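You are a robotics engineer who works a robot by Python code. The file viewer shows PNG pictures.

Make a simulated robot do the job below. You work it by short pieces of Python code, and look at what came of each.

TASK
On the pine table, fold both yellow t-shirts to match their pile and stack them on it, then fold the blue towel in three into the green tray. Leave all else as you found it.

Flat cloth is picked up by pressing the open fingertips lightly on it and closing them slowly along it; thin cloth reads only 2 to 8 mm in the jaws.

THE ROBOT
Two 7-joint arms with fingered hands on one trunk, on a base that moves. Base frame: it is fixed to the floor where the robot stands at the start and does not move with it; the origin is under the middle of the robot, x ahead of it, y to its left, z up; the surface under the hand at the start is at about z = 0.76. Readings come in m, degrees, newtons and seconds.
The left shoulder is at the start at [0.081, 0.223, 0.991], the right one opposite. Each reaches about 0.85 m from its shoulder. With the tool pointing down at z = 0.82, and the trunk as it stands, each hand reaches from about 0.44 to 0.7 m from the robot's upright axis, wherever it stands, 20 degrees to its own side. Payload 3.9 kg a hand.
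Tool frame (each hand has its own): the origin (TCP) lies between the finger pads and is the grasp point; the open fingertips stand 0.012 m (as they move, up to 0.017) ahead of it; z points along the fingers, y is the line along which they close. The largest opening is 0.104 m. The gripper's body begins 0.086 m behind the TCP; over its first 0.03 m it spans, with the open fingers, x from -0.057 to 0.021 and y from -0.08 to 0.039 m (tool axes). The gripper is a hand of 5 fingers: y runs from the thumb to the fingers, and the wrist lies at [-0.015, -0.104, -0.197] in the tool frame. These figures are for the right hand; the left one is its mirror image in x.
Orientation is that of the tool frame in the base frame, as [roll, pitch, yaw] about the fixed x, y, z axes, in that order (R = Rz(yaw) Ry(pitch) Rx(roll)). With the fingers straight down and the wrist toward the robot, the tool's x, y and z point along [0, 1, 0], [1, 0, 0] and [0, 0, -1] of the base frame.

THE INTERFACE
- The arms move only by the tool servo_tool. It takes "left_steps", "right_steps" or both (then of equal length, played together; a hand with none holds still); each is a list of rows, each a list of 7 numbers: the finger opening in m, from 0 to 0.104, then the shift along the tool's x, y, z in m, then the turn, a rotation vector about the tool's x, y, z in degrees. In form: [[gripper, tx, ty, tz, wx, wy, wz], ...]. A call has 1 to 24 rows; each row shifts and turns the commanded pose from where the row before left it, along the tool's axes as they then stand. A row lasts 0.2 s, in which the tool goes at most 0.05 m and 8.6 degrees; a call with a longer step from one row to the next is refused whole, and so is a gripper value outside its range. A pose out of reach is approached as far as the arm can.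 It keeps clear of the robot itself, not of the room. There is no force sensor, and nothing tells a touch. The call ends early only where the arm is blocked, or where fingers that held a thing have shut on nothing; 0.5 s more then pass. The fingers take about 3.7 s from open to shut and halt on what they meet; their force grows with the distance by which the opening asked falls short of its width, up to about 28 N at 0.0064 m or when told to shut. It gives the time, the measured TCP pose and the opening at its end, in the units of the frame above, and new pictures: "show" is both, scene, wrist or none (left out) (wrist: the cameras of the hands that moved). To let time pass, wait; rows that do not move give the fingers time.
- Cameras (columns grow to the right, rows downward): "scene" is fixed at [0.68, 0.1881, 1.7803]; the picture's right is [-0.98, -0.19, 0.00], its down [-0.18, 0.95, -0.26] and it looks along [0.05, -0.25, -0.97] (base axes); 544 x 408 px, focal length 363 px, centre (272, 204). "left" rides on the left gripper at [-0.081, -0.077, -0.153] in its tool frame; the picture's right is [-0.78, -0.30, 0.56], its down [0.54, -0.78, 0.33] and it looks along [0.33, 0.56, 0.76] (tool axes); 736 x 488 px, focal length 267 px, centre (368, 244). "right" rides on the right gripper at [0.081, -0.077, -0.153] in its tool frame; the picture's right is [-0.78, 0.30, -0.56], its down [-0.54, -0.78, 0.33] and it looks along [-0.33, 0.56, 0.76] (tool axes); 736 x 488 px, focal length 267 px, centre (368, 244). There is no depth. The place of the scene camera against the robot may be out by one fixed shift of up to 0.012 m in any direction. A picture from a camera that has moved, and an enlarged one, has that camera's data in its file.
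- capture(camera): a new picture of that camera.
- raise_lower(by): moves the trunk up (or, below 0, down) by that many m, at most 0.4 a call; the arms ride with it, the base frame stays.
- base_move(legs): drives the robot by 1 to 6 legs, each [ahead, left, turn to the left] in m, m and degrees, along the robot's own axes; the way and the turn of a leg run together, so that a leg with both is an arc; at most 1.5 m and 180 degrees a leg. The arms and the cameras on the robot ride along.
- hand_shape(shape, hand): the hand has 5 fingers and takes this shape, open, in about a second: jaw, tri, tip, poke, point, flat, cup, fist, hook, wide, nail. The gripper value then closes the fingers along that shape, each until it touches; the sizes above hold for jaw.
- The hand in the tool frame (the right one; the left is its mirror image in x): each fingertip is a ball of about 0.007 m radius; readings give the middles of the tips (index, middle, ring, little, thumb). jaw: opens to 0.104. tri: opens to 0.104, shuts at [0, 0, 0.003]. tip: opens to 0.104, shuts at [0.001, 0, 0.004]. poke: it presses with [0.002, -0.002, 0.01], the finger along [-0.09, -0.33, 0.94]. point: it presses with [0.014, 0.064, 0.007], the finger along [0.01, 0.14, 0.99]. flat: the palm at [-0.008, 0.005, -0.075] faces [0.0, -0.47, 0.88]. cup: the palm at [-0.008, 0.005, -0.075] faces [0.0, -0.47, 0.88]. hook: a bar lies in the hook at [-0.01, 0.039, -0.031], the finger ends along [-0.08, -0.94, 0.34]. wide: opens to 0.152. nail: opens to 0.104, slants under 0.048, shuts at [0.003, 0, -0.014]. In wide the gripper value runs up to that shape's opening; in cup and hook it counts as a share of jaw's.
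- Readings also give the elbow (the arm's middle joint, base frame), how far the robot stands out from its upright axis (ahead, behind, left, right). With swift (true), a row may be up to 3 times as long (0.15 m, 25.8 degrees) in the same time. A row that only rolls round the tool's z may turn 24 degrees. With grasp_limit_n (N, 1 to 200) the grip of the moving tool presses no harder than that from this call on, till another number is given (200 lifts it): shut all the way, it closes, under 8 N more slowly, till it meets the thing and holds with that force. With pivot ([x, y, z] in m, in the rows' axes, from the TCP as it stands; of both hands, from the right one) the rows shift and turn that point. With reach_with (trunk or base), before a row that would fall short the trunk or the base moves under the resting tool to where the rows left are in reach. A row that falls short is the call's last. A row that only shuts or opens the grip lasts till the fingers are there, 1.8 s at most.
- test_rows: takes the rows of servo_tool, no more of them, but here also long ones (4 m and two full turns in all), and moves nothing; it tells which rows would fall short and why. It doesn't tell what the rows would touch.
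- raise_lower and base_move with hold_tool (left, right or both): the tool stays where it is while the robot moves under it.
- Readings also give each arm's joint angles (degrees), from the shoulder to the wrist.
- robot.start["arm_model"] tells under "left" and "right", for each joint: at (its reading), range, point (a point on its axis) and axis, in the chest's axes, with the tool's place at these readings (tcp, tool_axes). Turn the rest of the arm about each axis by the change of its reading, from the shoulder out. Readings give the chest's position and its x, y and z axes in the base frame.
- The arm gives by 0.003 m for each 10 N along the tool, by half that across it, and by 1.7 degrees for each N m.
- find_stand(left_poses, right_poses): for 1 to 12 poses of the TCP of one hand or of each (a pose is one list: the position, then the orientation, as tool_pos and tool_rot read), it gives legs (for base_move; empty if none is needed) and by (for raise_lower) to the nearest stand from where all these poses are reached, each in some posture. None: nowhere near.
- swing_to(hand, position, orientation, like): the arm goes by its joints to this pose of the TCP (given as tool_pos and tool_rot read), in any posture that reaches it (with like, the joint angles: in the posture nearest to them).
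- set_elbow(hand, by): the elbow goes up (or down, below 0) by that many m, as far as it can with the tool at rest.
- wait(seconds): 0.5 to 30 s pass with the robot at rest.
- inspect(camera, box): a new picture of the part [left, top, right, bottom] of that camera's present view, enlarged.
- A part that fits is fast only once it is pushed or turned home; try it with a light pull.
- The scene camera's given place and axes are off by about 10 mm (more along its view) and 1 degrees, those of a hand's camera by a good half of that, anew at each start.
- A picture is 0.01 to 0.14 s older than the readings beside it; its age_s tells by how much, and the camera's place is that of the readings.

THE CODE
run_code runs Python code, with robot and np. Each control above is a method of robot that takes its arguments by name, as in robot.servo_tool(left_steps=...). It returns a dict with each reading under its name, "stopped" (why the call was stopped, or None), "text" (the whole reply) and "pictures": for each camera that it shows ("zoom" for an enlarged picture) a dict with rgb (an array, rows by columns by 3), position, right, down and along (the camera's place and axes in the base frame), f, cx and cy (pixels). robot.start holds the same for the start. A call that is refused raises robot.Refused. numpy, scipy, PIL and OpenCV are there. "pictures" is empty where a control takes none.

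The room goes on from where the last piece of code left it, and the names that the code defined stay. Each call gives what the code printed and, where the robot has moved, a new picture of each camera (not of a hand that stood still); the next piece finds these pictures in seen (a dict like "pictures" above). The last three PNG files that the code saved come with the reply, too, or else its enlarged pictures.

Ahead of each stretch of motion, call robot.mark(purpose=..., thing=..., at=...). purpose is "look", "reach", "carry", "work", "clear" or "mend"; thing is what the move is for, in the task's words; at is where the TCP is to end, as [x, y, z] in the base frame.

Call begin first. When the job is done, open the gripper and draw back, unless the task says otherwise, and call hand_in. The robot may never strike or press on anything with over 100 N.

Request:
begin()

```text
The code runs in /workdir/runs/start0.
time: 0.0
left_tool_pos: [0.5422, 0.2078, 0.9184]
left_tool_rot: [-179.9, 0.0, 90.1]
left_finger_gap: 0.1037
left_shape: jaw
left_fingertips: [[-0.006, 0.0583, 0.0024], [0.0112, 0.0592, 0.0043], [0.0284, 0.0602, 0.0002], [0.0429, 0.0573, -0.0194], [0.0001, -0.0594, 0.0019]]
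left_joint angles: [98.5, 49.2, -57.6, 114.4, 64.5, -98.2, 55.5]
left_elbow: [0.308, 0.46, 0.978]
right_tool_pos: [0.506, -0.2023, 0.9629]
right_tool_rot: [-179.9, 0.0, 89.9]
right_finger_gap: 0.1037
right_shape: jaw
right_fingertips: [[0.006, 0.0574, 0.0031], [-0.0111, 0.0594, 0.0041], [-0.0288, 0.0586, 0.0001], [-0.0432, 0.057, -0.0196], [0.0002, -0.0591, 0.0018]]
right_joint angles: [113.8, 52.1, -66.7, 117.7, -104.5, 98.3, -118.9]
right_elbow: [0.293, -0.47, 1.034]
trunk travel left (down, up): [-0.124, 0.267]
robot x, y, heading: [0.0044, 0.0009, -0.1]
stands out: [0.62, 0.44, 0.54, 0.54]
chest position: [0.0453, 0.0, 1.0004]
chest axes: [[0.9674, 0.0, -0.2532], [0.0, 1.0, 0.0], [0.2532, 0.0, 0.9674]]
at 0 s; pictures: scene, right, left
```

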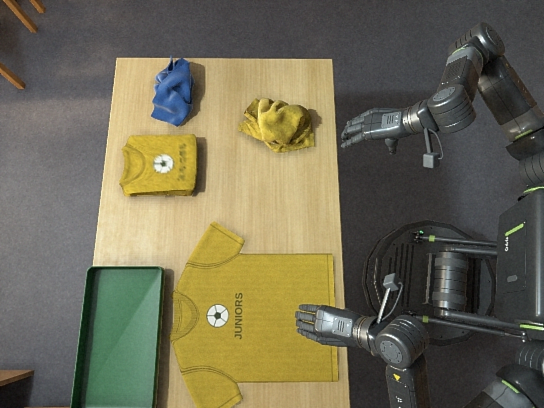

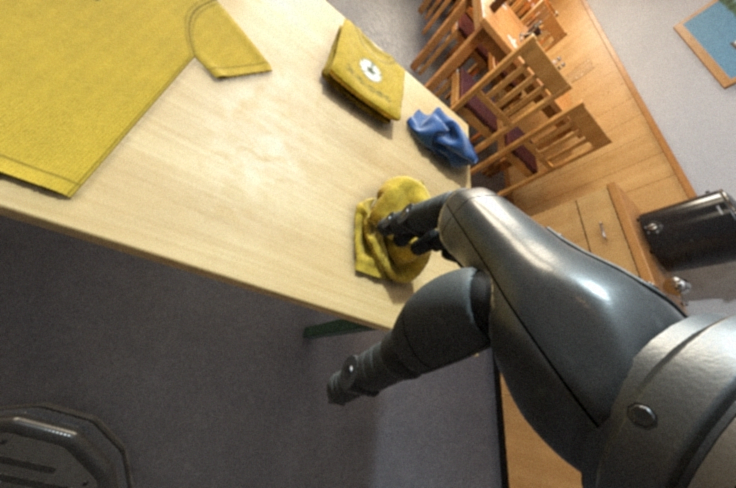

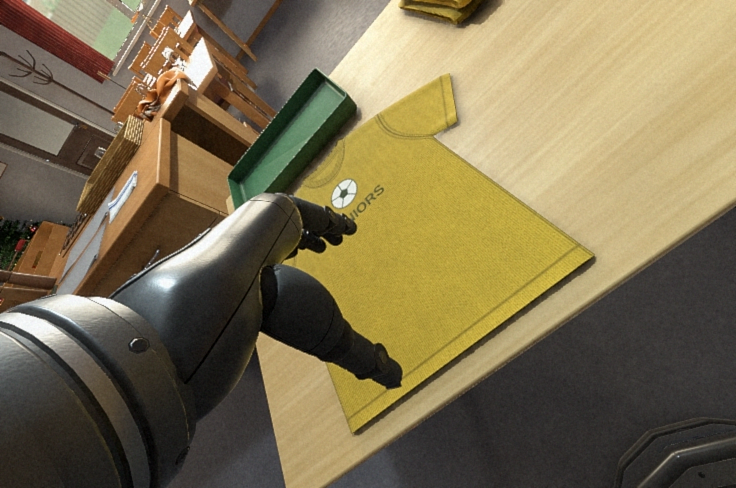

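```python
print(robot.start.keys())
for k,v in robot.start['pictures'].items():
    print(k,{a:(b if a!='rgb' else b.shape) for a,b in v.items()})
print(robot.start['arm_model'])
r=robot.inspect(camera='scene',box=[100,115,220,205])
r=robot.inspect(camera='scene',box=[220,75,340,165])
r=robot.inspect(camera='scene',box=[120,45,230,135])
print(r.keys(), r['text'])
```

```text
dict_keys(['stopped', 'text', 'time', 'left_tool_pos', 'left_tool_rot', 'left_finger_gap', 'left_shape', 'left_fingertips', 'left_joint angles', 'left_elbow', 'right_tool_pos', 'right_tool_rot', 'right_finger_gap', 'right_shape', 'right_fingertips', 'right_joint angles', 'right_elbow', 'trunk travel left (down, up)', 'robot x, y, heading', 'stands out', 'chest position', 'chest axes', 'pictures', 'arm_model'])
scene {'position': array([0.68  , 0.1881, 1.7803]), 'right': array([-0.9827, -0.1854,  0.    ]), 'down': array([-0.1792,  0.95  , -0.2555]), 'along': array([ 0.0474, -0.2511, -0.9668]), 'f': 363.2, 'cx': 272.0, 'cy': 204.0, 'age_s': 0.057, 'rgb': (408, 544, 3)}
right {'position': array([ 0.4298, -0.1212,  1.1158]), 'right': array([ 0.2953, -0.777 ,  0.5559]), 'down': array([-0.7781, -0.5333, -0.3319]), 'along': array([ 0.5544, -0.3346, -0.7621]), 'f': 267.1, 'cx': 368.0, 'cy': 244.0, 'age_s': 0.014, 'rgb': (488, 736, 3)}
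left {'position': array([0.4652, 0.1261, 1.0717]), 'right': array([-0.2959, -0.7762, -0.5566]), 'down': array([-0.7771,  0.5345, -0.3324]), 'along': array([ 0.5555,  0.3343, -0.7614]), 'f': 267.1, 'cx': 368.0, 'cy': 244.0, 'age_s': 0.017, 'rgb': (488, 736, 3)}
{'left': {'at': [98.52, 49.2, -57.6, 114.39, 64.54, -98.24, 55.49], 'range': [[-66.0, 170.0], [-23.0, 147.0], [-147.0, 147.0], [2.0, 144.0], [-164.0, 164.0], [-115.0, 115.0], [-172.0, 172.0]], 'point': [[0.0374, 0.1535, 0.0002], [0.0374, 0.2231, 0.0002], [0.1008, 0.2975, 0.0098], [0.26, 0.46, 0.0449], [0.2991, 0.3904, 0.1031], [0.3475, 0.2228, 0.212], [0.3907, 0.2228, 0.1779]], 'axis': [[0.0, -1.0, 0.0], [-0.1506, 0.0, 0.9886], [-0.6459, -0.757, -0.0984], [0.5282, -0.3501, -0.7736], [-0.2353, 0.815, -0.5295], [-0.5096, -0.5673, -0.6468], [-0.7853, -0.0004, 0.6191]], 'slides': [False, False, False, False, False, False, False], 'tcp': [0.4987, 0.2078, 0.0479], 'tool_axes': [[-0.0009, 1.0, -0.0005], [0.967, 0.0009, 0.2546], [0.2546, -0.0002, -0.967]]}, 'right': {'at': [113.82, 52.15, -66.72, 117.72, -104.47, 98.28, -118.86], 'range': [[-66.0, 170.0], [-23.0, 147.0], [-147.0, 147.0], [2.0, 144.0], [-164.0, 164.0], [-115.0, 115.0], [-172.0, 172.0]], 'point': [[0.0374, -0.1535, 0.0002], [0.0374, -0.223, 0.0002], [0.0925, -0.3006, 0.0247], [0.2311, -0.4705, 0.0949], [0.2635, -0.3954, 0.1504], [0.3013, -0.2172, 0.2459], [0.3444, -0.2173, 0.2118]], 'axis': [[0.0, -1.0, 0.0], [0.4061, 0.0, -0.9138], [0.5607, -0.7896, 0.2492], [-0.6583, -0.2425, 0.7127], [0.1838, 0.8662, 0.4646], [-0.5423, 0.4836, -0.6871], [0.7848, -0.0005, -0.6198]], 'slides': [False, False, False, False, False, False, False], 'tcp': [0.4524, -0.2023, 0.0816], 'tool_axes': [[0.001, 1.0, 0.0005], [0.9673, -0.0011, 0.2538], [0.2538, 0.0003, -0.9673]]}}
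dict_keys(['stopped', 'text', '4.53 times; it has an f, cx and cy of its own', 'pictures']) 4.53 times; it has an f, cx and cy of its own
at 0 s; pictures: 002_zoom.png, 003_zoom.png, 004_zoom.png
```

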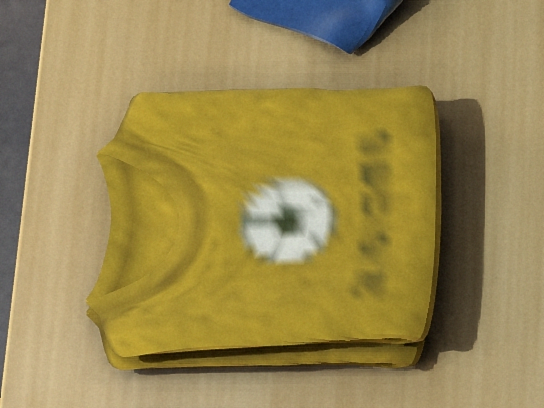

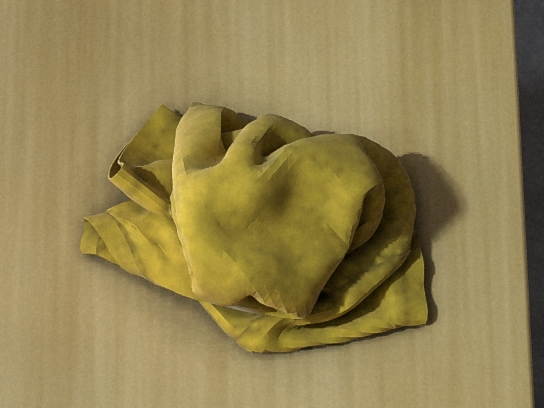

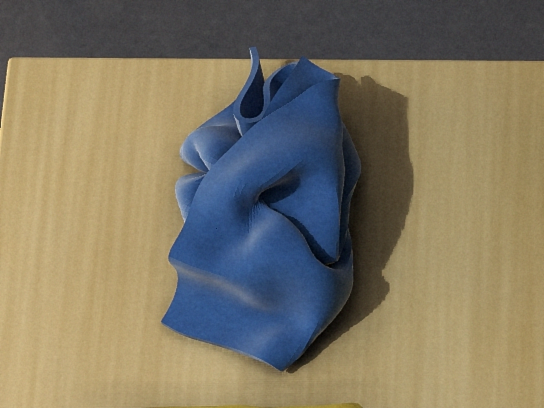

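```python
import numpy as np, cv2
from PIL import Image, ImageDraw
from scipy.spatial.transform import Rotation as Rot
np.set_printoptions(precision=4,suppress=True)
def ray(p,u,v):
    d=p['along']+p['right']*(u-p['cx'])/p['f']+p['down']*(v-p['cy'])/p['f']
    return d/np.linalg.norm(d)
def px2w(p,u,v,z=0.76):
    d=ray(p,u,v); t=(z-p['position'][2])/d[2]
    return p['position']+t*d
def w2px(p,X):
    X=np.asarray(X,float)-p['position']
    a=X@p['along']
    return np.stack([p['cx']+p['f']*(X@p['right'])/a,p['cy']+p['f']*(X@p['down'])/a],-1)
def ortho(p,xr,yr,z=0.76,s=1000,name=None,grid=0.05):
    # up = +x, left=+y
    H=int((xr[1]-xr[0])*s); W=int((yr[1]-yr[0])*s)
    xs=xr[1]-(np.arange(H)+.5)/s; ys=yr[1]-(np.arange(W)+.5)/s
    X=np.stack(np.broadcast_arrays(xs[:,None],ys[None,:],np.full((1,1),z)),-1)
    uv=w2px(p,X).astype(np.float32)
    a=(X-p['position'])@p['along']; uv[a<=0]=-10
    im=cv2.remap(np.ascontiguousarray(p['rgb']),uv[...,0]-.5,uv[...,1]-.5,cv2.INTER_CUBIC)
    if name:
        I=Image.fromarray(im).convert('RGBA'); O=Image.new('RGBA',I.size,(0,0,0,0)); d=ImageDraw.Draw(O)
        if grid:
            for x in np.arange(np.ceil(xr[0]/grid-1e-6),xr[1]/grid+1e-6)*grid:
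                r=(xr[1]-x)*s; d.line([(0,r),(W,r)],fill=(255,255,255,70)); d.text((2,r-11),'%.2f'%x,fill=(255,0,0,255))
            for y in np.arange(np.ceil(yr[0]/grid-1e-6),yr[1]/grid+1e-6)*grid:
                c=(yr[1]-y)*s; d.line([(c,0),(c,H)],fill=(255,255,255,70)); d.text((c+2,2),'%.2f'%y,fill=(255,0,0,255))
        Image.alpha_composite(I,O).convert('RGB').save(name)
    return im
S=robot.capture(camera='scene')['pictures']['scene']
ortho(S,(0.35,1.35),(-0.65,0.75),s=800,name='o1.png')
P=robot.start['pictures']
ortho(P['left'],(0.35,1.35),(-0.65,0.75),s=800,name='o2.png')
ortho(P['right'],(0.35,1.35),(-0.65,0.75),s=800,name='o3.png')
```

```text
at 0 s; pictures: o1.png, o2.png, o3.png
```

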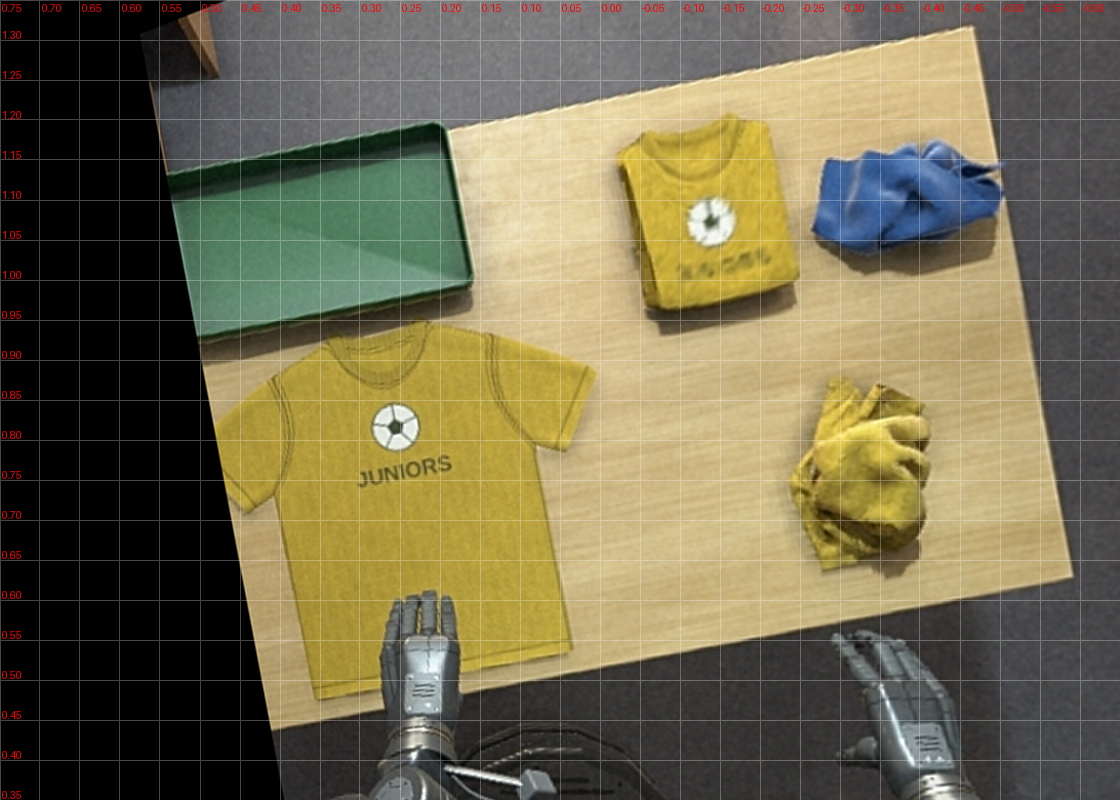

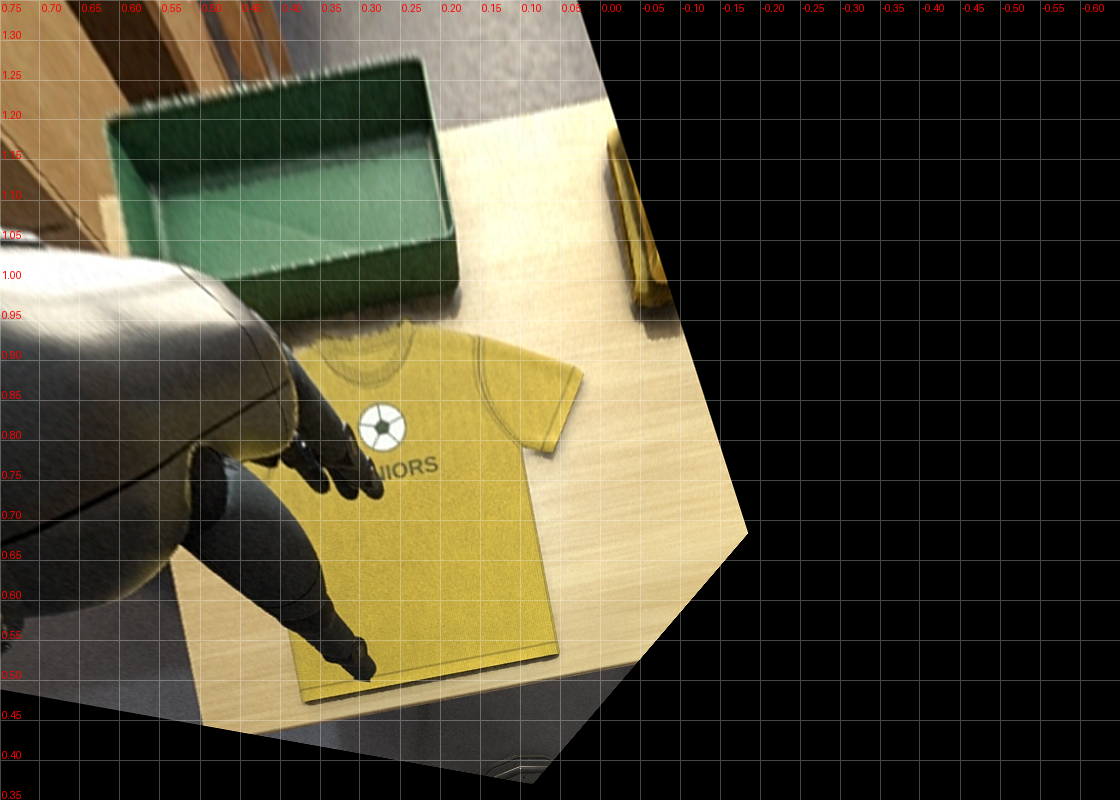

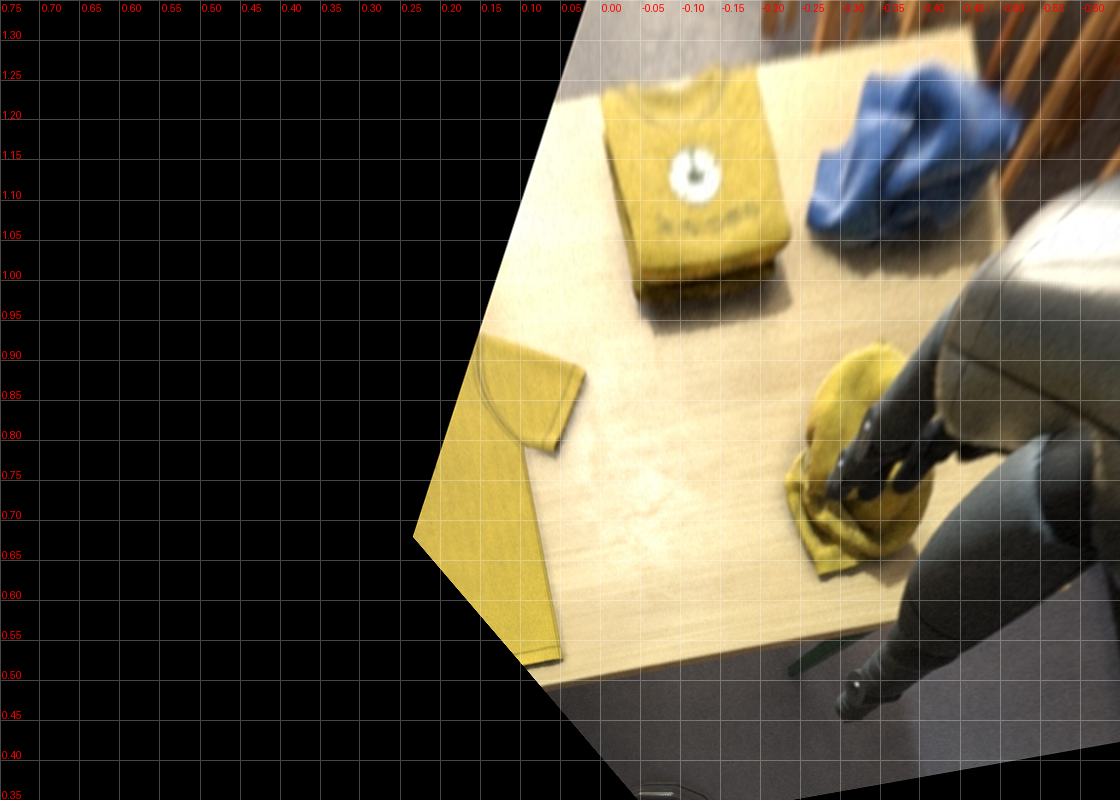

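```python
r=robot.inspect(camera='right',box=[310,10,490,130])
r=robot.inspect(camera='left',box=[380,0,500,80])
r=robot.inspect(camera='right',box=[330,160,510,290])
```

```text
at 0 s; pictures: 006_zoom.png, 007_zoom.png, 008_zoom.png
```

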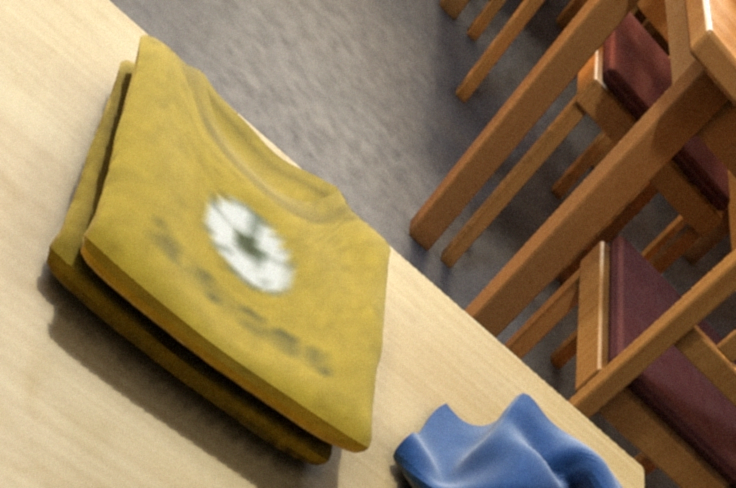

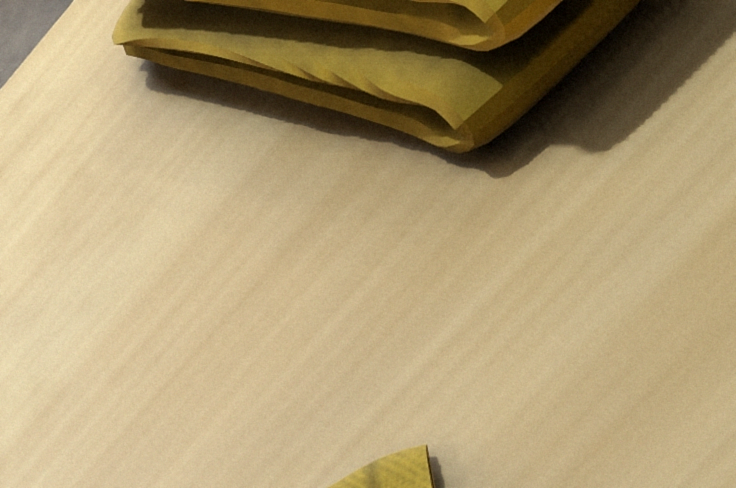

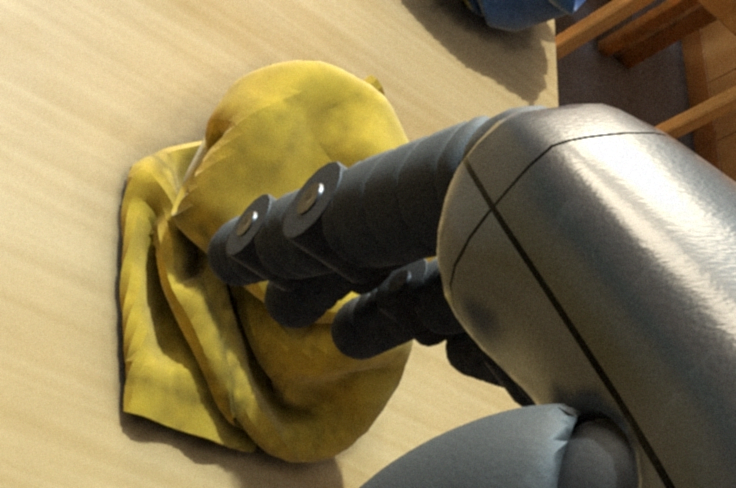

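```python
r=robot.inspect(camera='left',box=[490,210,620,300])
r=robot.inspect(camera='left',box=[220,60,470,230])
r=robot.inspect(camera='scene',box=[150,215,350,408])
```

```text
at 0 s; pictures: 009_zoom.png, 010_zoom.png, 011_zoom.png
```

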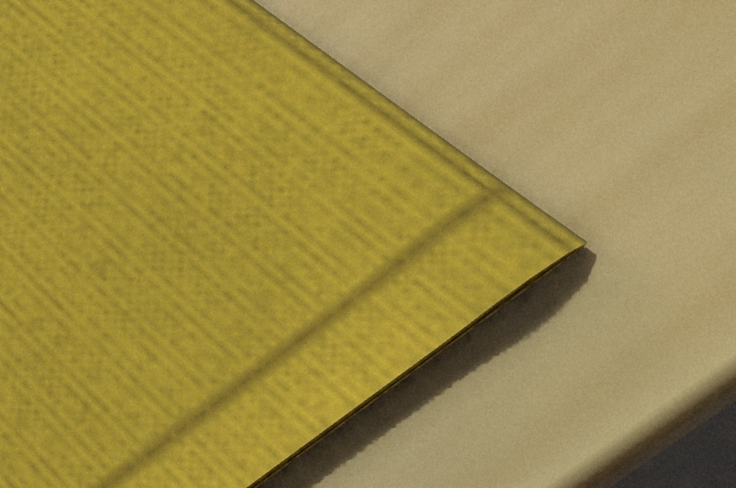

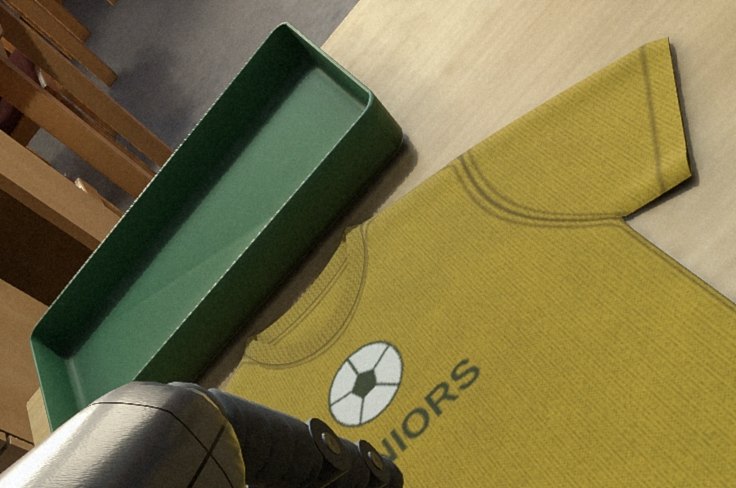

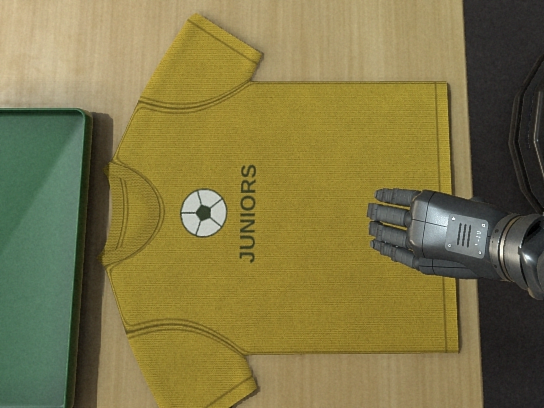

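```python
def zoom(cam,box,name=None):
    p=robot.inspect(camera=cam,box=[int(b) for b in box])['pictures']['zoom']
    if name: Image.fromarray(p['rgb']).save(name)
    return p
def tri(obs):
    A=np.zeros((3,3));b=np.zeros(3)
    for p,u,v in obs:
        d=ray(p,u,v);M=np.eye(3)-np.outer(d,d);A+=M;b+=M@p['position']
    X=np.linalg.solve(A,b)
    return X,[float(np.linalg.norm(np.cross(X-p['position'],ray(p,u,v)))) for p,u,v in obs]
zl1=zoom('left',[490,210,620,300]); zl2=zoom('left',[220,60,470,230]); zs=zoom('scene',[150,215,350,408])
zr1=zoom('right',[0,0,300,200],'a.png')
zs2=zoom('scene',[60,40,360,265],'b.png')
zr2=zoom('right',[300,0,540,160],'c.png')
print({k:v for k,v in zs.items() if k!='rgb'})
```

```text
{'position': array([0.68  , 0.1881, 1.7803]), 'right': array([-0.9827, -0.1854,  0.    ]), 'down': array([-0.1792,  0.95  , -0.2555]), 'along': array([ 0.0474, -0.2511, -0.9668]), 'f': 767.8, 'cx': 318.5, 'cy': -23.3, 'age_s': 0.057}
at 0 s; pictures: a.png, b.png, c.png
```

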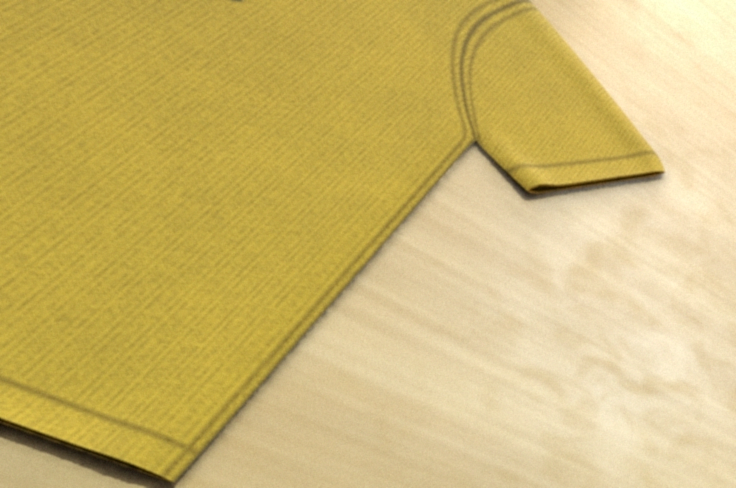

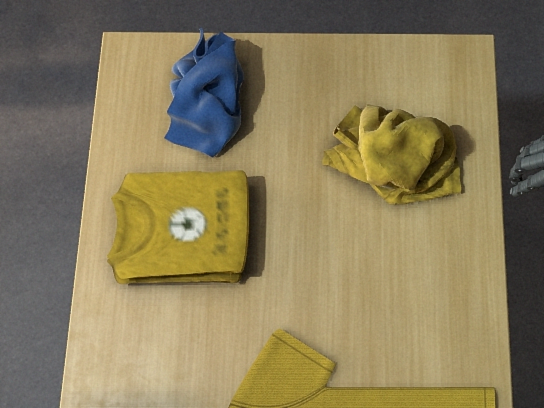

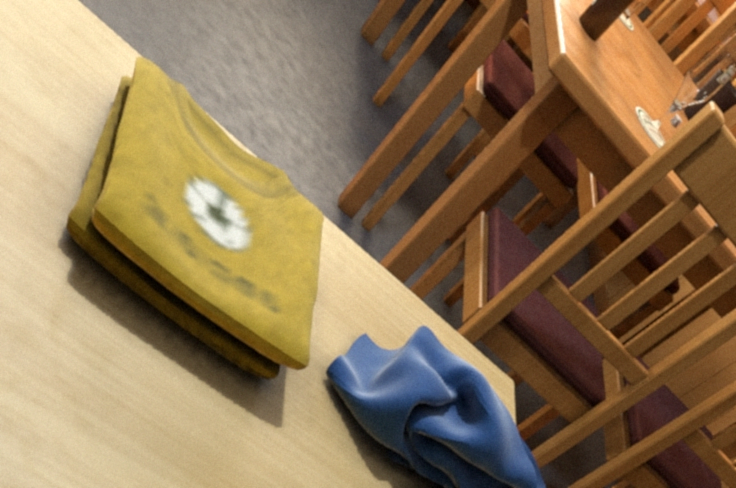

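```python
obs={'hem':[(zl1,585,243),(zr1,173,482),(zs,447,82)],
'tip':[(zl2,668,38),(zr1,664,171),(zs,194,13)],
'tip2':[(zl2,691,176),(zr1,528,191),(zs,263,53)],
'pit':[(zl2,623,217),(zr1,476,141),(zs,251,82)]}
for k,o in obs.items():
    print(k,tri(o[:2]),tri(o)); print('   ',[px2w(*a,z=0.763) for a in o])
print('ball pile',tri([(zr2,218,213),(zs2,188,225)]))
print('corner',tri([(zr2,515,378),(zs2,103,32)]))
z=zoom('right',[190,40,280,100],'a.png')
z=zoom('right',[0,140,100,210],'b.png')
z=zoom('scene',[230,85,320,160],'c.png')
```

```text
hem (array([0.5316, 0.0491, 0.754 ]), [0.0028970093971292976, 0.0028970093971289208]) (array([0.5323, 0.0432, 0.7589]), [0.006708879996354413, 0.006051913888897454, 0.010447965226905076])
    [array([0.5326, 0.051 , 0.763 ]), array([0.5262, 0.0448, 0.763 ]), array([0.5362, 0.0339, 0.763 ])]
tip (array([0.8883, 0.0189, 0.7567]), [0.000930988401723821, 0.0009309884017238416]) (array([0.8852, 0.014 , 0.7605]), [0.006003459019681623, 0.0036398238860307075, 0.00931499733951289])
    [array([0.8784, 0.0212, 0.763 ]), array([0.8818, 0.0167, 0.763 ]), array([0.8861, 0.0051, 0.763 ])]
tip2 (array([0.7868, 0.0584, 0.7576]), [0.00026164872751102236, 0.00026164872751103445]) (array([0.7814, 0.052 , 0.7645]), [0.007714977275490552, 0.003171262298726026, 0.010622897433241024])
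    [array([0.7809, 0.0596, 0.763 ]), array([0.7818, 0.0558, 0.763 ]), array([0.7832, 0.0412, 0.763 ])]
pit (array([0.7934, 0.0957, 0.758 ]), [0.0002504361310386988, 0.0002504361310390265]) (array([0.789 , 0.0902, 0.7635]), [0.006080427743263837, 0.0024239609968944105, 0.008319977123466167])
    [array([0.7877, 0.0962, 0.763 ]), array([0.7886, 0.0928, 0.763 ]), array([0.7909, 0.082 , 0.763 ])]
ball pile (array([ 1.0547, -0.1216,  0.8006]), [0.0035619062063036774, 0.0035619062063037346])
corner (array([ 1.3138, -0.4605,  0.7648]), [0.0030064881715994246, 0.0030064881715994233])
at 0 s; pictures: a.png, b.png, c.png
```

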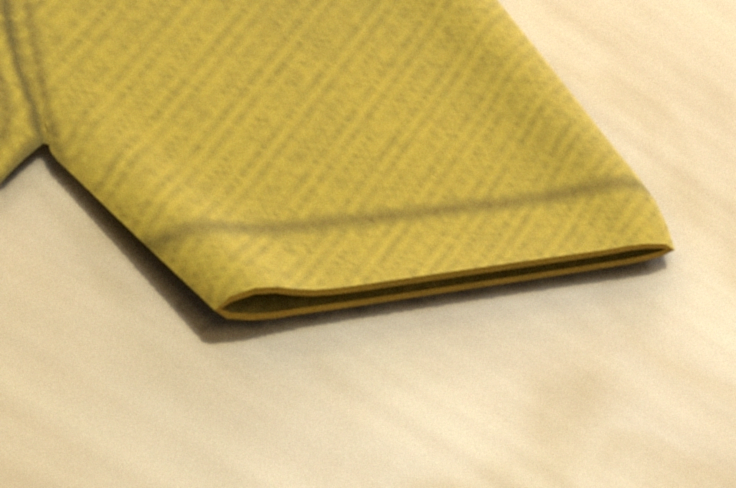

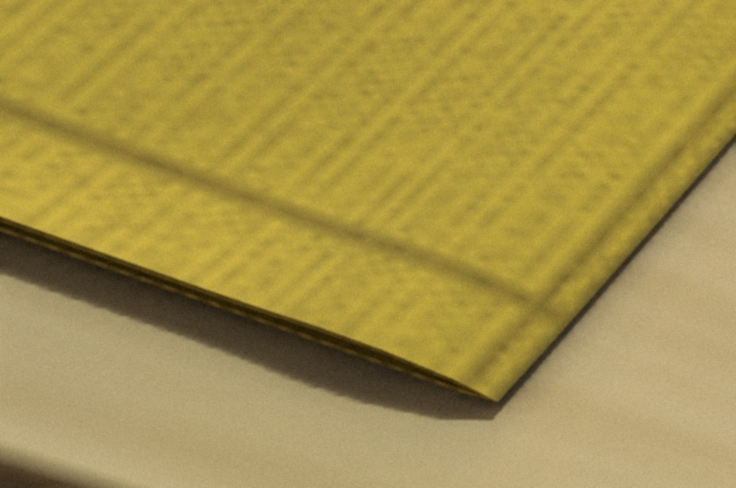

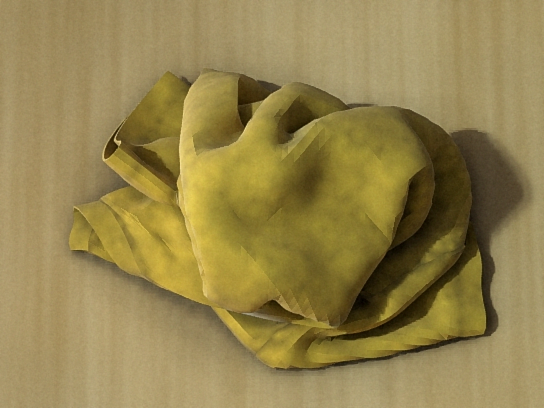

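```python
z=zoom('scene',[340,170,544,380],'a.png')
zb=zoom('right',[0,250,400,488],'b.png')
z=zoom('left',[0,0,368,400],'c.png')
print(robot.start['text'])
th=np.radians(10.7); 
for name,pos in [('far',[1.0,-0.1,0.80]),('mid',[0.8,-0.2,0.77])]:
    print(robot.find_stand(right_poses=[pos+[180,0,90]]))
```

```text
time: 0.0
left_tool_pos: [0.5422, 0.2078, 0.9184]
left_tool_rot: [-179.9, 0.0, 90.1]
left_finger_gap: 0.1037
left_shape: jaw
left_fingertips: [[-0.006, 0.0583, 0.0024], [0.0112, 0.0592, 0.0043], [0.0284, 0.0602, 0.0002], [0.0429, 0.0573, -0.0194], [0.0001, -0.0594, 0.0019]]
left_joint angles: [98.5, 49.2, -57.6, 114.4, 64.5, -98.2, 55.5]
left_elbow: [0.308, 0.46, 0.978]
right_tool_pos: [0.506, -0.2023, 0.9629]
right_tool_rot: [-179.9, 0.0, 89.9]
right_finger_gap: 0.1037
right_shape: jaw
right_fingertips: [[0.006, 0.0574, 0.0031], [-0.0111, 0.0594, 0.0041], [-0.0288, 0.0586, 0.0001], [-0.0432, 0.057, -0.0196], [0.0002, -0.0591, 0.0018]]
right_joint angles: [113.8, 52.1, -66.7, 117.7, -104.5, 98.3, -118.9]
right_elbow: [0.293, -0.47, 1.034]
trunk travel left (down, up): [-0.124, 0.267]
robot x, y, heading: [0.0044, 0.0009, -0.1]
stands out: [0.62, 0.44, 0.54, 0.54]
chest position: [0.0453, 0.0, 1.0004]
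chest axes: [[0.9674, 0.0, -0.2532], [0.0, 1.0, 0.0], [0.2532, 0.0, 0.9674]]
{'stopped': None, 'text': 'legs: [[0.3, 0.0, 0.0]]\nby: -0.1', 'legs': [[0.3, 0.0, 0.0]], 'by': -0.1, 'pictures': {}}
{'stopped': None, 'text': 'legs: [[0.075, 0.0, 0.0]]\nby: -0.1', 'legs': [[0.075, 0.0, 0.0]], 'by': -0.1, 'pictures': {}}
at 0 s; pictures: scene, a.png, b.png, c.png
```

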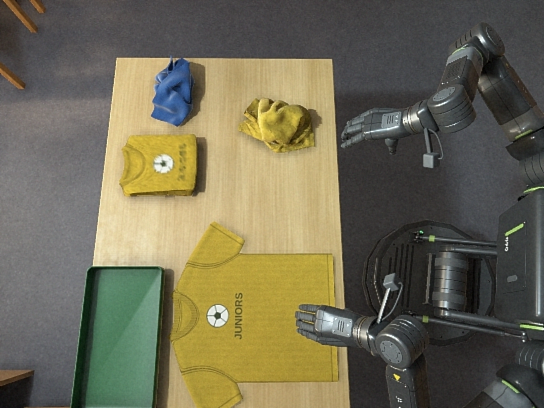

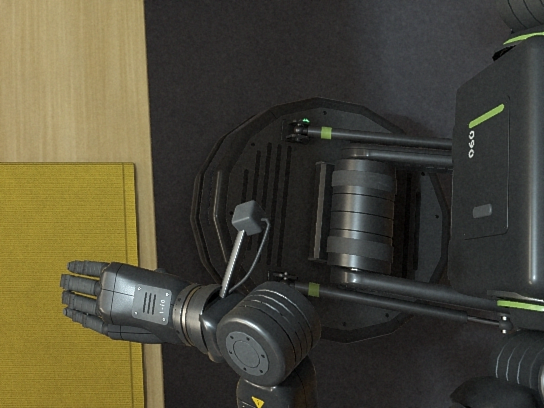

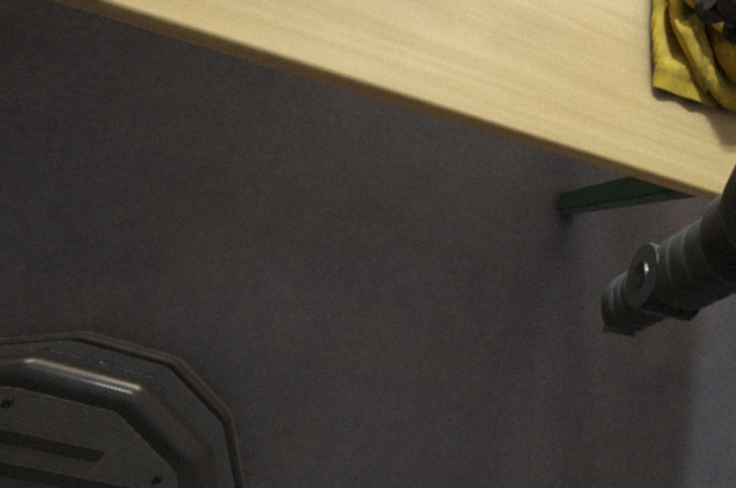

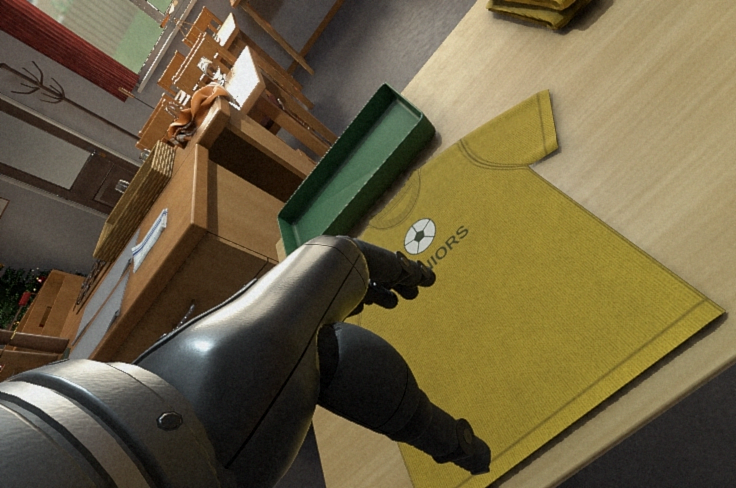

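```python
from scipy.optimize import least_squares
AM=robot.start['arm_model']
def rotm(a,t):
    K=np.array([[0,-a[2],a[1]],[a[2],0,-a[0]],[-a[1],a[0],0]]);return np.eye(3)+np.sin(t)*K+(1-np.cos(t))*K@K
AMn={h:dict(at=np.array(AM[h]['at']),pt=np.array(AM[h]['point']),ax=np.array([np.array(a)/np.linalg.norm(a) for a in AM[h]['axis']]),tcp=np.array(AM[h]['tcp']),R=np.array(AM[h]['tool_axes']).T,rng=np.array(AM[h]['range'])) for h in AM}
def fk(h,q,full=False):
    m=AMn[h];R=np.eye(3);t=np.zeros(3);pts=[];axs=[]
    for i in range(7):
        pts.append(R@m['pt'][i]+t);axs.append(R@m['ax'][i])
        Ri=rotm(m['ax'][i],np.radians(q[i]-m['at'][i]));ti=m['pt'][i]-Ri@m['pt'][i]
        t=R@ti+t;R=R@Ri
    if full: return R@m['tcp']+t,R@m['R'],np.array(pts),np.array(axs)
    return R@m['tcp']+t,R@m['R']
def ik(h,p,Rt,q0,n=80,margin=3):
    m=AMn[h];q=np.array(q0,float);lo=m['rng'][:,0]+margin;hi=m['rng'][:,1]-margin
    for it in range(n):
        pp,RR,pts,axs=fk(h,q,True)
        e=np.r_[p-pp,0.25*Rot.from_matrix(Rt@RR.T).as_rotvec()]
        if np.linalg.norm(e)<3e-4: break
        J=np.vstack([np.cross(axs,pp-pts).T,0.25*axs.T])
        w=np.ones(7)
        for k in range(2):
            Jw=J*w
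            dq=np.degrees(w*(Jw.T@np.linalg.solve(Jw@Jw.T+4e-4*np.eye(6),e)))
            w[((q>=hi-1e-6)&(dq>0))|((q<=lo+1e-6)&(dq<0))]=0
        s=np.abs(dq).max()
        if s>15: dq*=15/s
        q=np.clip(q+dq,lo,hi)
    return q,np.linalg.norm(e)
TH=np.radians(10.7)
RT=Rot.from_euler('z',TH).as_matrix()
def T2W(p): return RT@np.asarray(p,float)
def W2T(p): return np.asarray(p,float)@RT
R0=np.array([[0,1,0],[1,0,0],[0,0,-1.]]).T
def ORI(yaw=0,fwd=0,side=0):
    # table frame: yaw about vertical, then lean fingers forward (+u) by fwd, then to the left (+v) by side
    return Rot.from_euler('x',side,degrees=True).as_matrix()@Rot.from_euler('y',-fwd,degrees=True).as_matrix()@Rot.from_euler('z',yaw,degrees=True).as_matrix()@R0
cp=np.array(robot.start['chest position']);cR=np.array(robot.start['chest axes']).T
def reachmap(h,Rb,z=0.765,cp=cp,cR=cR):
    ys=np.arange(0.4,-0.41,-0.1)
    print('     ',' '.join('%4.1f'%y for y in ys))
    for x in np.arange(0.9,0.2,-0.05):
        row=[]
        for y in ys:
            q,e=ik(h,cR.T@(np.array([x,y,z])-cp),cR.T@Rb,AMn[h]['at'],n=60)
            row.append('   #' if e<0.002 else '   .')
        print('%.2f '%x,' '.join(row))
for a in [(0,0,0),(0,30,0),(45,0,0),(90,0,0),(90,30,0)]:
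    print(a);reachmap('right',ORI(*a))
print('base front',px2w(zb,70,333,0.05),px2w(zb,70,333,0.15),'leg',W2T(px2w(zb,562,205,0)))
for u,v in [(103,32),(494,35)]: print(W2T(px2w(zs2,u,v,0.757)))
```

```text
(0, 0, 0)
       0.4  0.3  0.2  0.1  0.0 -0.1 -0.2 -0.3 -0.4
0.90     .    .    .    .    .    .    .    .    .
0.85     .    .    .    .    .    .    .    .    .
0.80     .    .    .    .    .    #    #    .    .
0.75     .    .    .    .    #    #    #    #    .
0.70     .    .    .    #    #    #    #    #    #
0.65     .    .    .    #    #    #    #    #    #
0.60     .    .    #    #    #    #    #    #    #
0.55     .    .    #    #    #    #    #    #    #
0.50     .    .    #    #    #    #    #    #    #
0.45     .    .    #    #    #    #    #    #    #
0.40     .    .    #    #    #    .    .    .    #
0.35     .    .    .    #    #    .    .    .    #
0.30     .    .    .    #    .    .    .    .    .
0.25     .    .    .    #    .    .    .    .    .
(0, 30, 0)
       0.4  0.3  0.2  0.1  0.0 -0.1 -0.2 -0.3 -0.4
0.90     .    .    .    .    .    .    .    .    .
0.85     .    .    .    .    #    #    #    #    .
0.80     .    .    .    #    #    #    #    #    #
0.75     .    .    .    #    #    #    .    #    #
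0.70     .    .    .    #    #    #    .    #    #
0.65     .    .    #    #    #    #    .    .    #
0.60     .    .    #    #    #    #    .    .    #
0.55     .    .    #    #    #    .    .    #    #
0.50     .    .    #    #    #    #    .    #    .
0.45     .    .    .    #    #    .    .    .    #
0.40     .    .    .    #    #    .    .    .    #
0.35     .    .    .    .    .    .    .    .    .
0.30     .    .    .    .    .    .    .    .    .
0.25     .    .    .    .    .    .    .    .    .
(45, 0, 0)
       0.4  0.3  0.2  0.1  0.0 -0.1 -0.2 -0.3 -0.4
0.90     .    .    .    .    .    .    .    .    .
0.85     .    .    .    .    .    .    .    .    .
0.80     .    .    .    .    .    .    .    .    .
0.75     .    .    .    .    .    .    .    .    .
0.70     .    .    .    .    .    .    .    .    .
0.65     .    .    #    #    #    .    .    .    .
0.60     .    .    #    #    #    #    .    .    .
0.55     .    .    #    #    #    #    .    .    .
0.50     .    .    #    #    #    #    #    .    .
0.45     .    .    #    #    #    #    #    .    #
0.40     .    .    #    #    #    #    #    #    #
0.35     .    .    #    #    #    .    .    #    #
0.30     .    .    #    #    .    .    .    .    #
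0.25     .    .    #    #    .    .    .    .    #
(90, 0, 0)
       0.4  0.3  0.2  0.1  0.0 -0.1 -0.2 -0.3 -0.4
0.90     .    .    .    .    .    .    .    .    .
0.85     .    .    .    .    .    .    .    .    .
0.80     .    .    .    .    .    .    .    .    .
0.75     .    .    .    .    .    .    .    .    .
0.70     .    .    .    .    .    .    .    .    .
0.65     .    .    .    .    .    .    .    .    .
0.60     .    .    .    .    .    .    .    .    .
0.55     .    .    .    .    .    .    .    .    .
0.50     .    .    .    .    .    .    .    .    .
0.45     .    .    .    .    .    .    .    .    .
0.40     .    .    .    .    .    .    .    .    .
0.35     .    #    #    #    .    .    .    .    .
0.30     .    #    #    #    #    .    .    .    .
0.25     .    .    #    #    .    .    .    .    .
(90, 30, 0)
       0.4  0.3  0.2  0.1  0.0 -0.1 -0.2 -0.3 -0.4
0.90     .    .    .    .    .    .    .    .    .
0.85     .    .    .    .    .    .    .    .    .
0.80     .    .    .    .    .    .    .    .    .
0.75     .    .    .    .    .    .    .    .    .
0.70     .    .    .    .    .    .    .    .    .
0.65     .    .    .    .    .    .    .    .    .
0.60     .    .    .    #    .    .    .    .    .
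0.55     .    .    #    #    #    .    .    .    .
0.50     .    #    #    #    #    #    .    .    .
0.45     .    #    #    #    #    #    .    .    #
0.40     .    #    #    #    #    .    .    #    #
0.35     .    .    #    #    .    .    .    .    .
0.30     .    .    #    #    .    .    .    .    .
0.25     .    .    #    .    .    .    .    .    .
base front [0.2514 0.0769 0.05  ] [0.2681 0.0583 0.15  ] leg [ 0.574 -0.608  0.   ]
[ 1.2091 -0.7058  0.757 ]
[ 0.506  -0.6993  0.757 ]
at 0 s; pictures: none, as the robot has not moved
```

```python
ZT=0.756
for k,o in obs.items():
    print(k,[W2T(px2w(*a,z=0.759))[:2] for a in o])
SC_D=np.array([0.0,0.014,0.0]); SC_R=np.eye(3)
def fixp(p,cam):
    q=dict(p)
    if cam=='scene':
        q['position']=p['position']+SC_D
        for k in('right','down','along'): q[k]=SC_R@p[k]
    q['position']=W2T(q['position'])
    for k in('right','down','along'): q[k]=W2T(q[k])
    return q
def cap(cam): return fixp(robot.capture(camera=cam)['pictures'][cam],cam)
def zoomT(cam,box,name=None): return fixp(zoom(cam,box,name),cam)
def top(ur,vr,name='top.png',z=0.76,s=None,cam='scene',grid=0.05,tiles=1):
    # rectified view in the table frame (up=+u, left=+v), built from enlarged pictures
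    if s is None: s=min(1100/(vr[1]-vr[0]),1000/(ur[1]-ur[0]))
    base=CAM[cam] if cam=='scene' else cap(cam)
    H=int((ur[1]-ur[0])*s); W=int((vr[1]-vr[0])*s); out=np.zeros((H,W,3),np.uint8)
    hh,ww=base['rgb'].shape[:2]
    xs=ur[1]-(np.arange(H)+.5)/s; ys=vr[1]-(np.arange(W)+.5)/s
    for ri in np.array_split(np.arange(H),tiles):
      for ci in np.array_split(np.arange(W),tiles):
        X=np.stack(np.broadcast_arrays(xs[ri][:,None],ys[ci][None,:],np.full((1,1),z)),-1)
        uv=w2px(base,X)
        box=[max(0,uv[...,0].min()-2),max(0,uv[...,1].min()-2),min(ww,uv[...,0].max()+3),min(hh,uv[...,1].max()+3)]
        if box[2]-box[0]<8 or box[3]-box[1]<8: continue
        p=zoomT(cam,box); uv=w2px(p,X).astype(np.float32)
        out[np.ix_(ri,ci)]=cv2.remap(np.ascontiguousarray(p['rgb']),uv[...,0]-.5,uv[...,1]-.5,cv2.INTER_CUBIC)
    I=Image.fromarray(out).convert('RGBA'); O=Image.new('RGBA',I.size,(0,0,0,0)); d=ImageDraw.Draw(O)
    if grid:
        for x in np.arange(np.ceil(ur[0]/grid-1e-6),ur[1]/grid+1e-6)*grid:
            r=(ur[1]-x)*s; d.line([(0,r),(W,r)],fill=(255,255,255,55)); d.text((2,r-11),'%.2f'%x,fill=(255,0,0,255))
        for y in np.arange(np.ceil(vr[0]/grid-1e-6),vr[1]/grid+1e-6)*grid:
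            c=(vr[1]-y)*s; d.line([(c,0),(c,H)],fill=(255,255,255,55)); d.text((c+2,2),'%.2f'%y,fill=(255,0,0,255))
    if name: Image.alpha_composite(I,O).convert('RGB').save(name)
    global LT; LT=dict(ur=ur,vr=vr,s=s,z=z,im=out)
    print(name,'u=%.3f-row/%.0f, v=%.3f-col/%.0f'%(ur[1],s,vr[1],s))
    return out
CAM={'scene':cap('scene')}
top((0.48,1.23),(-0.25,0.40),'a.png',s=1400,tiles=2)
top((0.88,1.23),(-0.72,-0.18),'b.png',z=0.80,s=2000,tiles=1);
```

```text
hem [array([ 0.5335, -0.0499]), array([ 0.5268, -0.052 ]), array([ 0.5325, -0.0667])]
tip [array([ 0.872 , -0.1446]), array([ 0.8749, -0.1467]), array([ 0.8723, -0.1604])]
tip2 [array([ 0.7822, -0.088 ]), array([ 0.7828, -0.0891]), array([ 0.7775, -0.1056])]
pit [array([ 0.7959, -0.0529]), array([ 0.7966, -0.0536]), array([ 0.7927, -0.0668])]
a.png u=1.230-row/1400, v=0.400-col/1400
b.png u=1.230-row/2000, v=-0.180-col/2000
at 0 s; pictures: a.png, b.png
```

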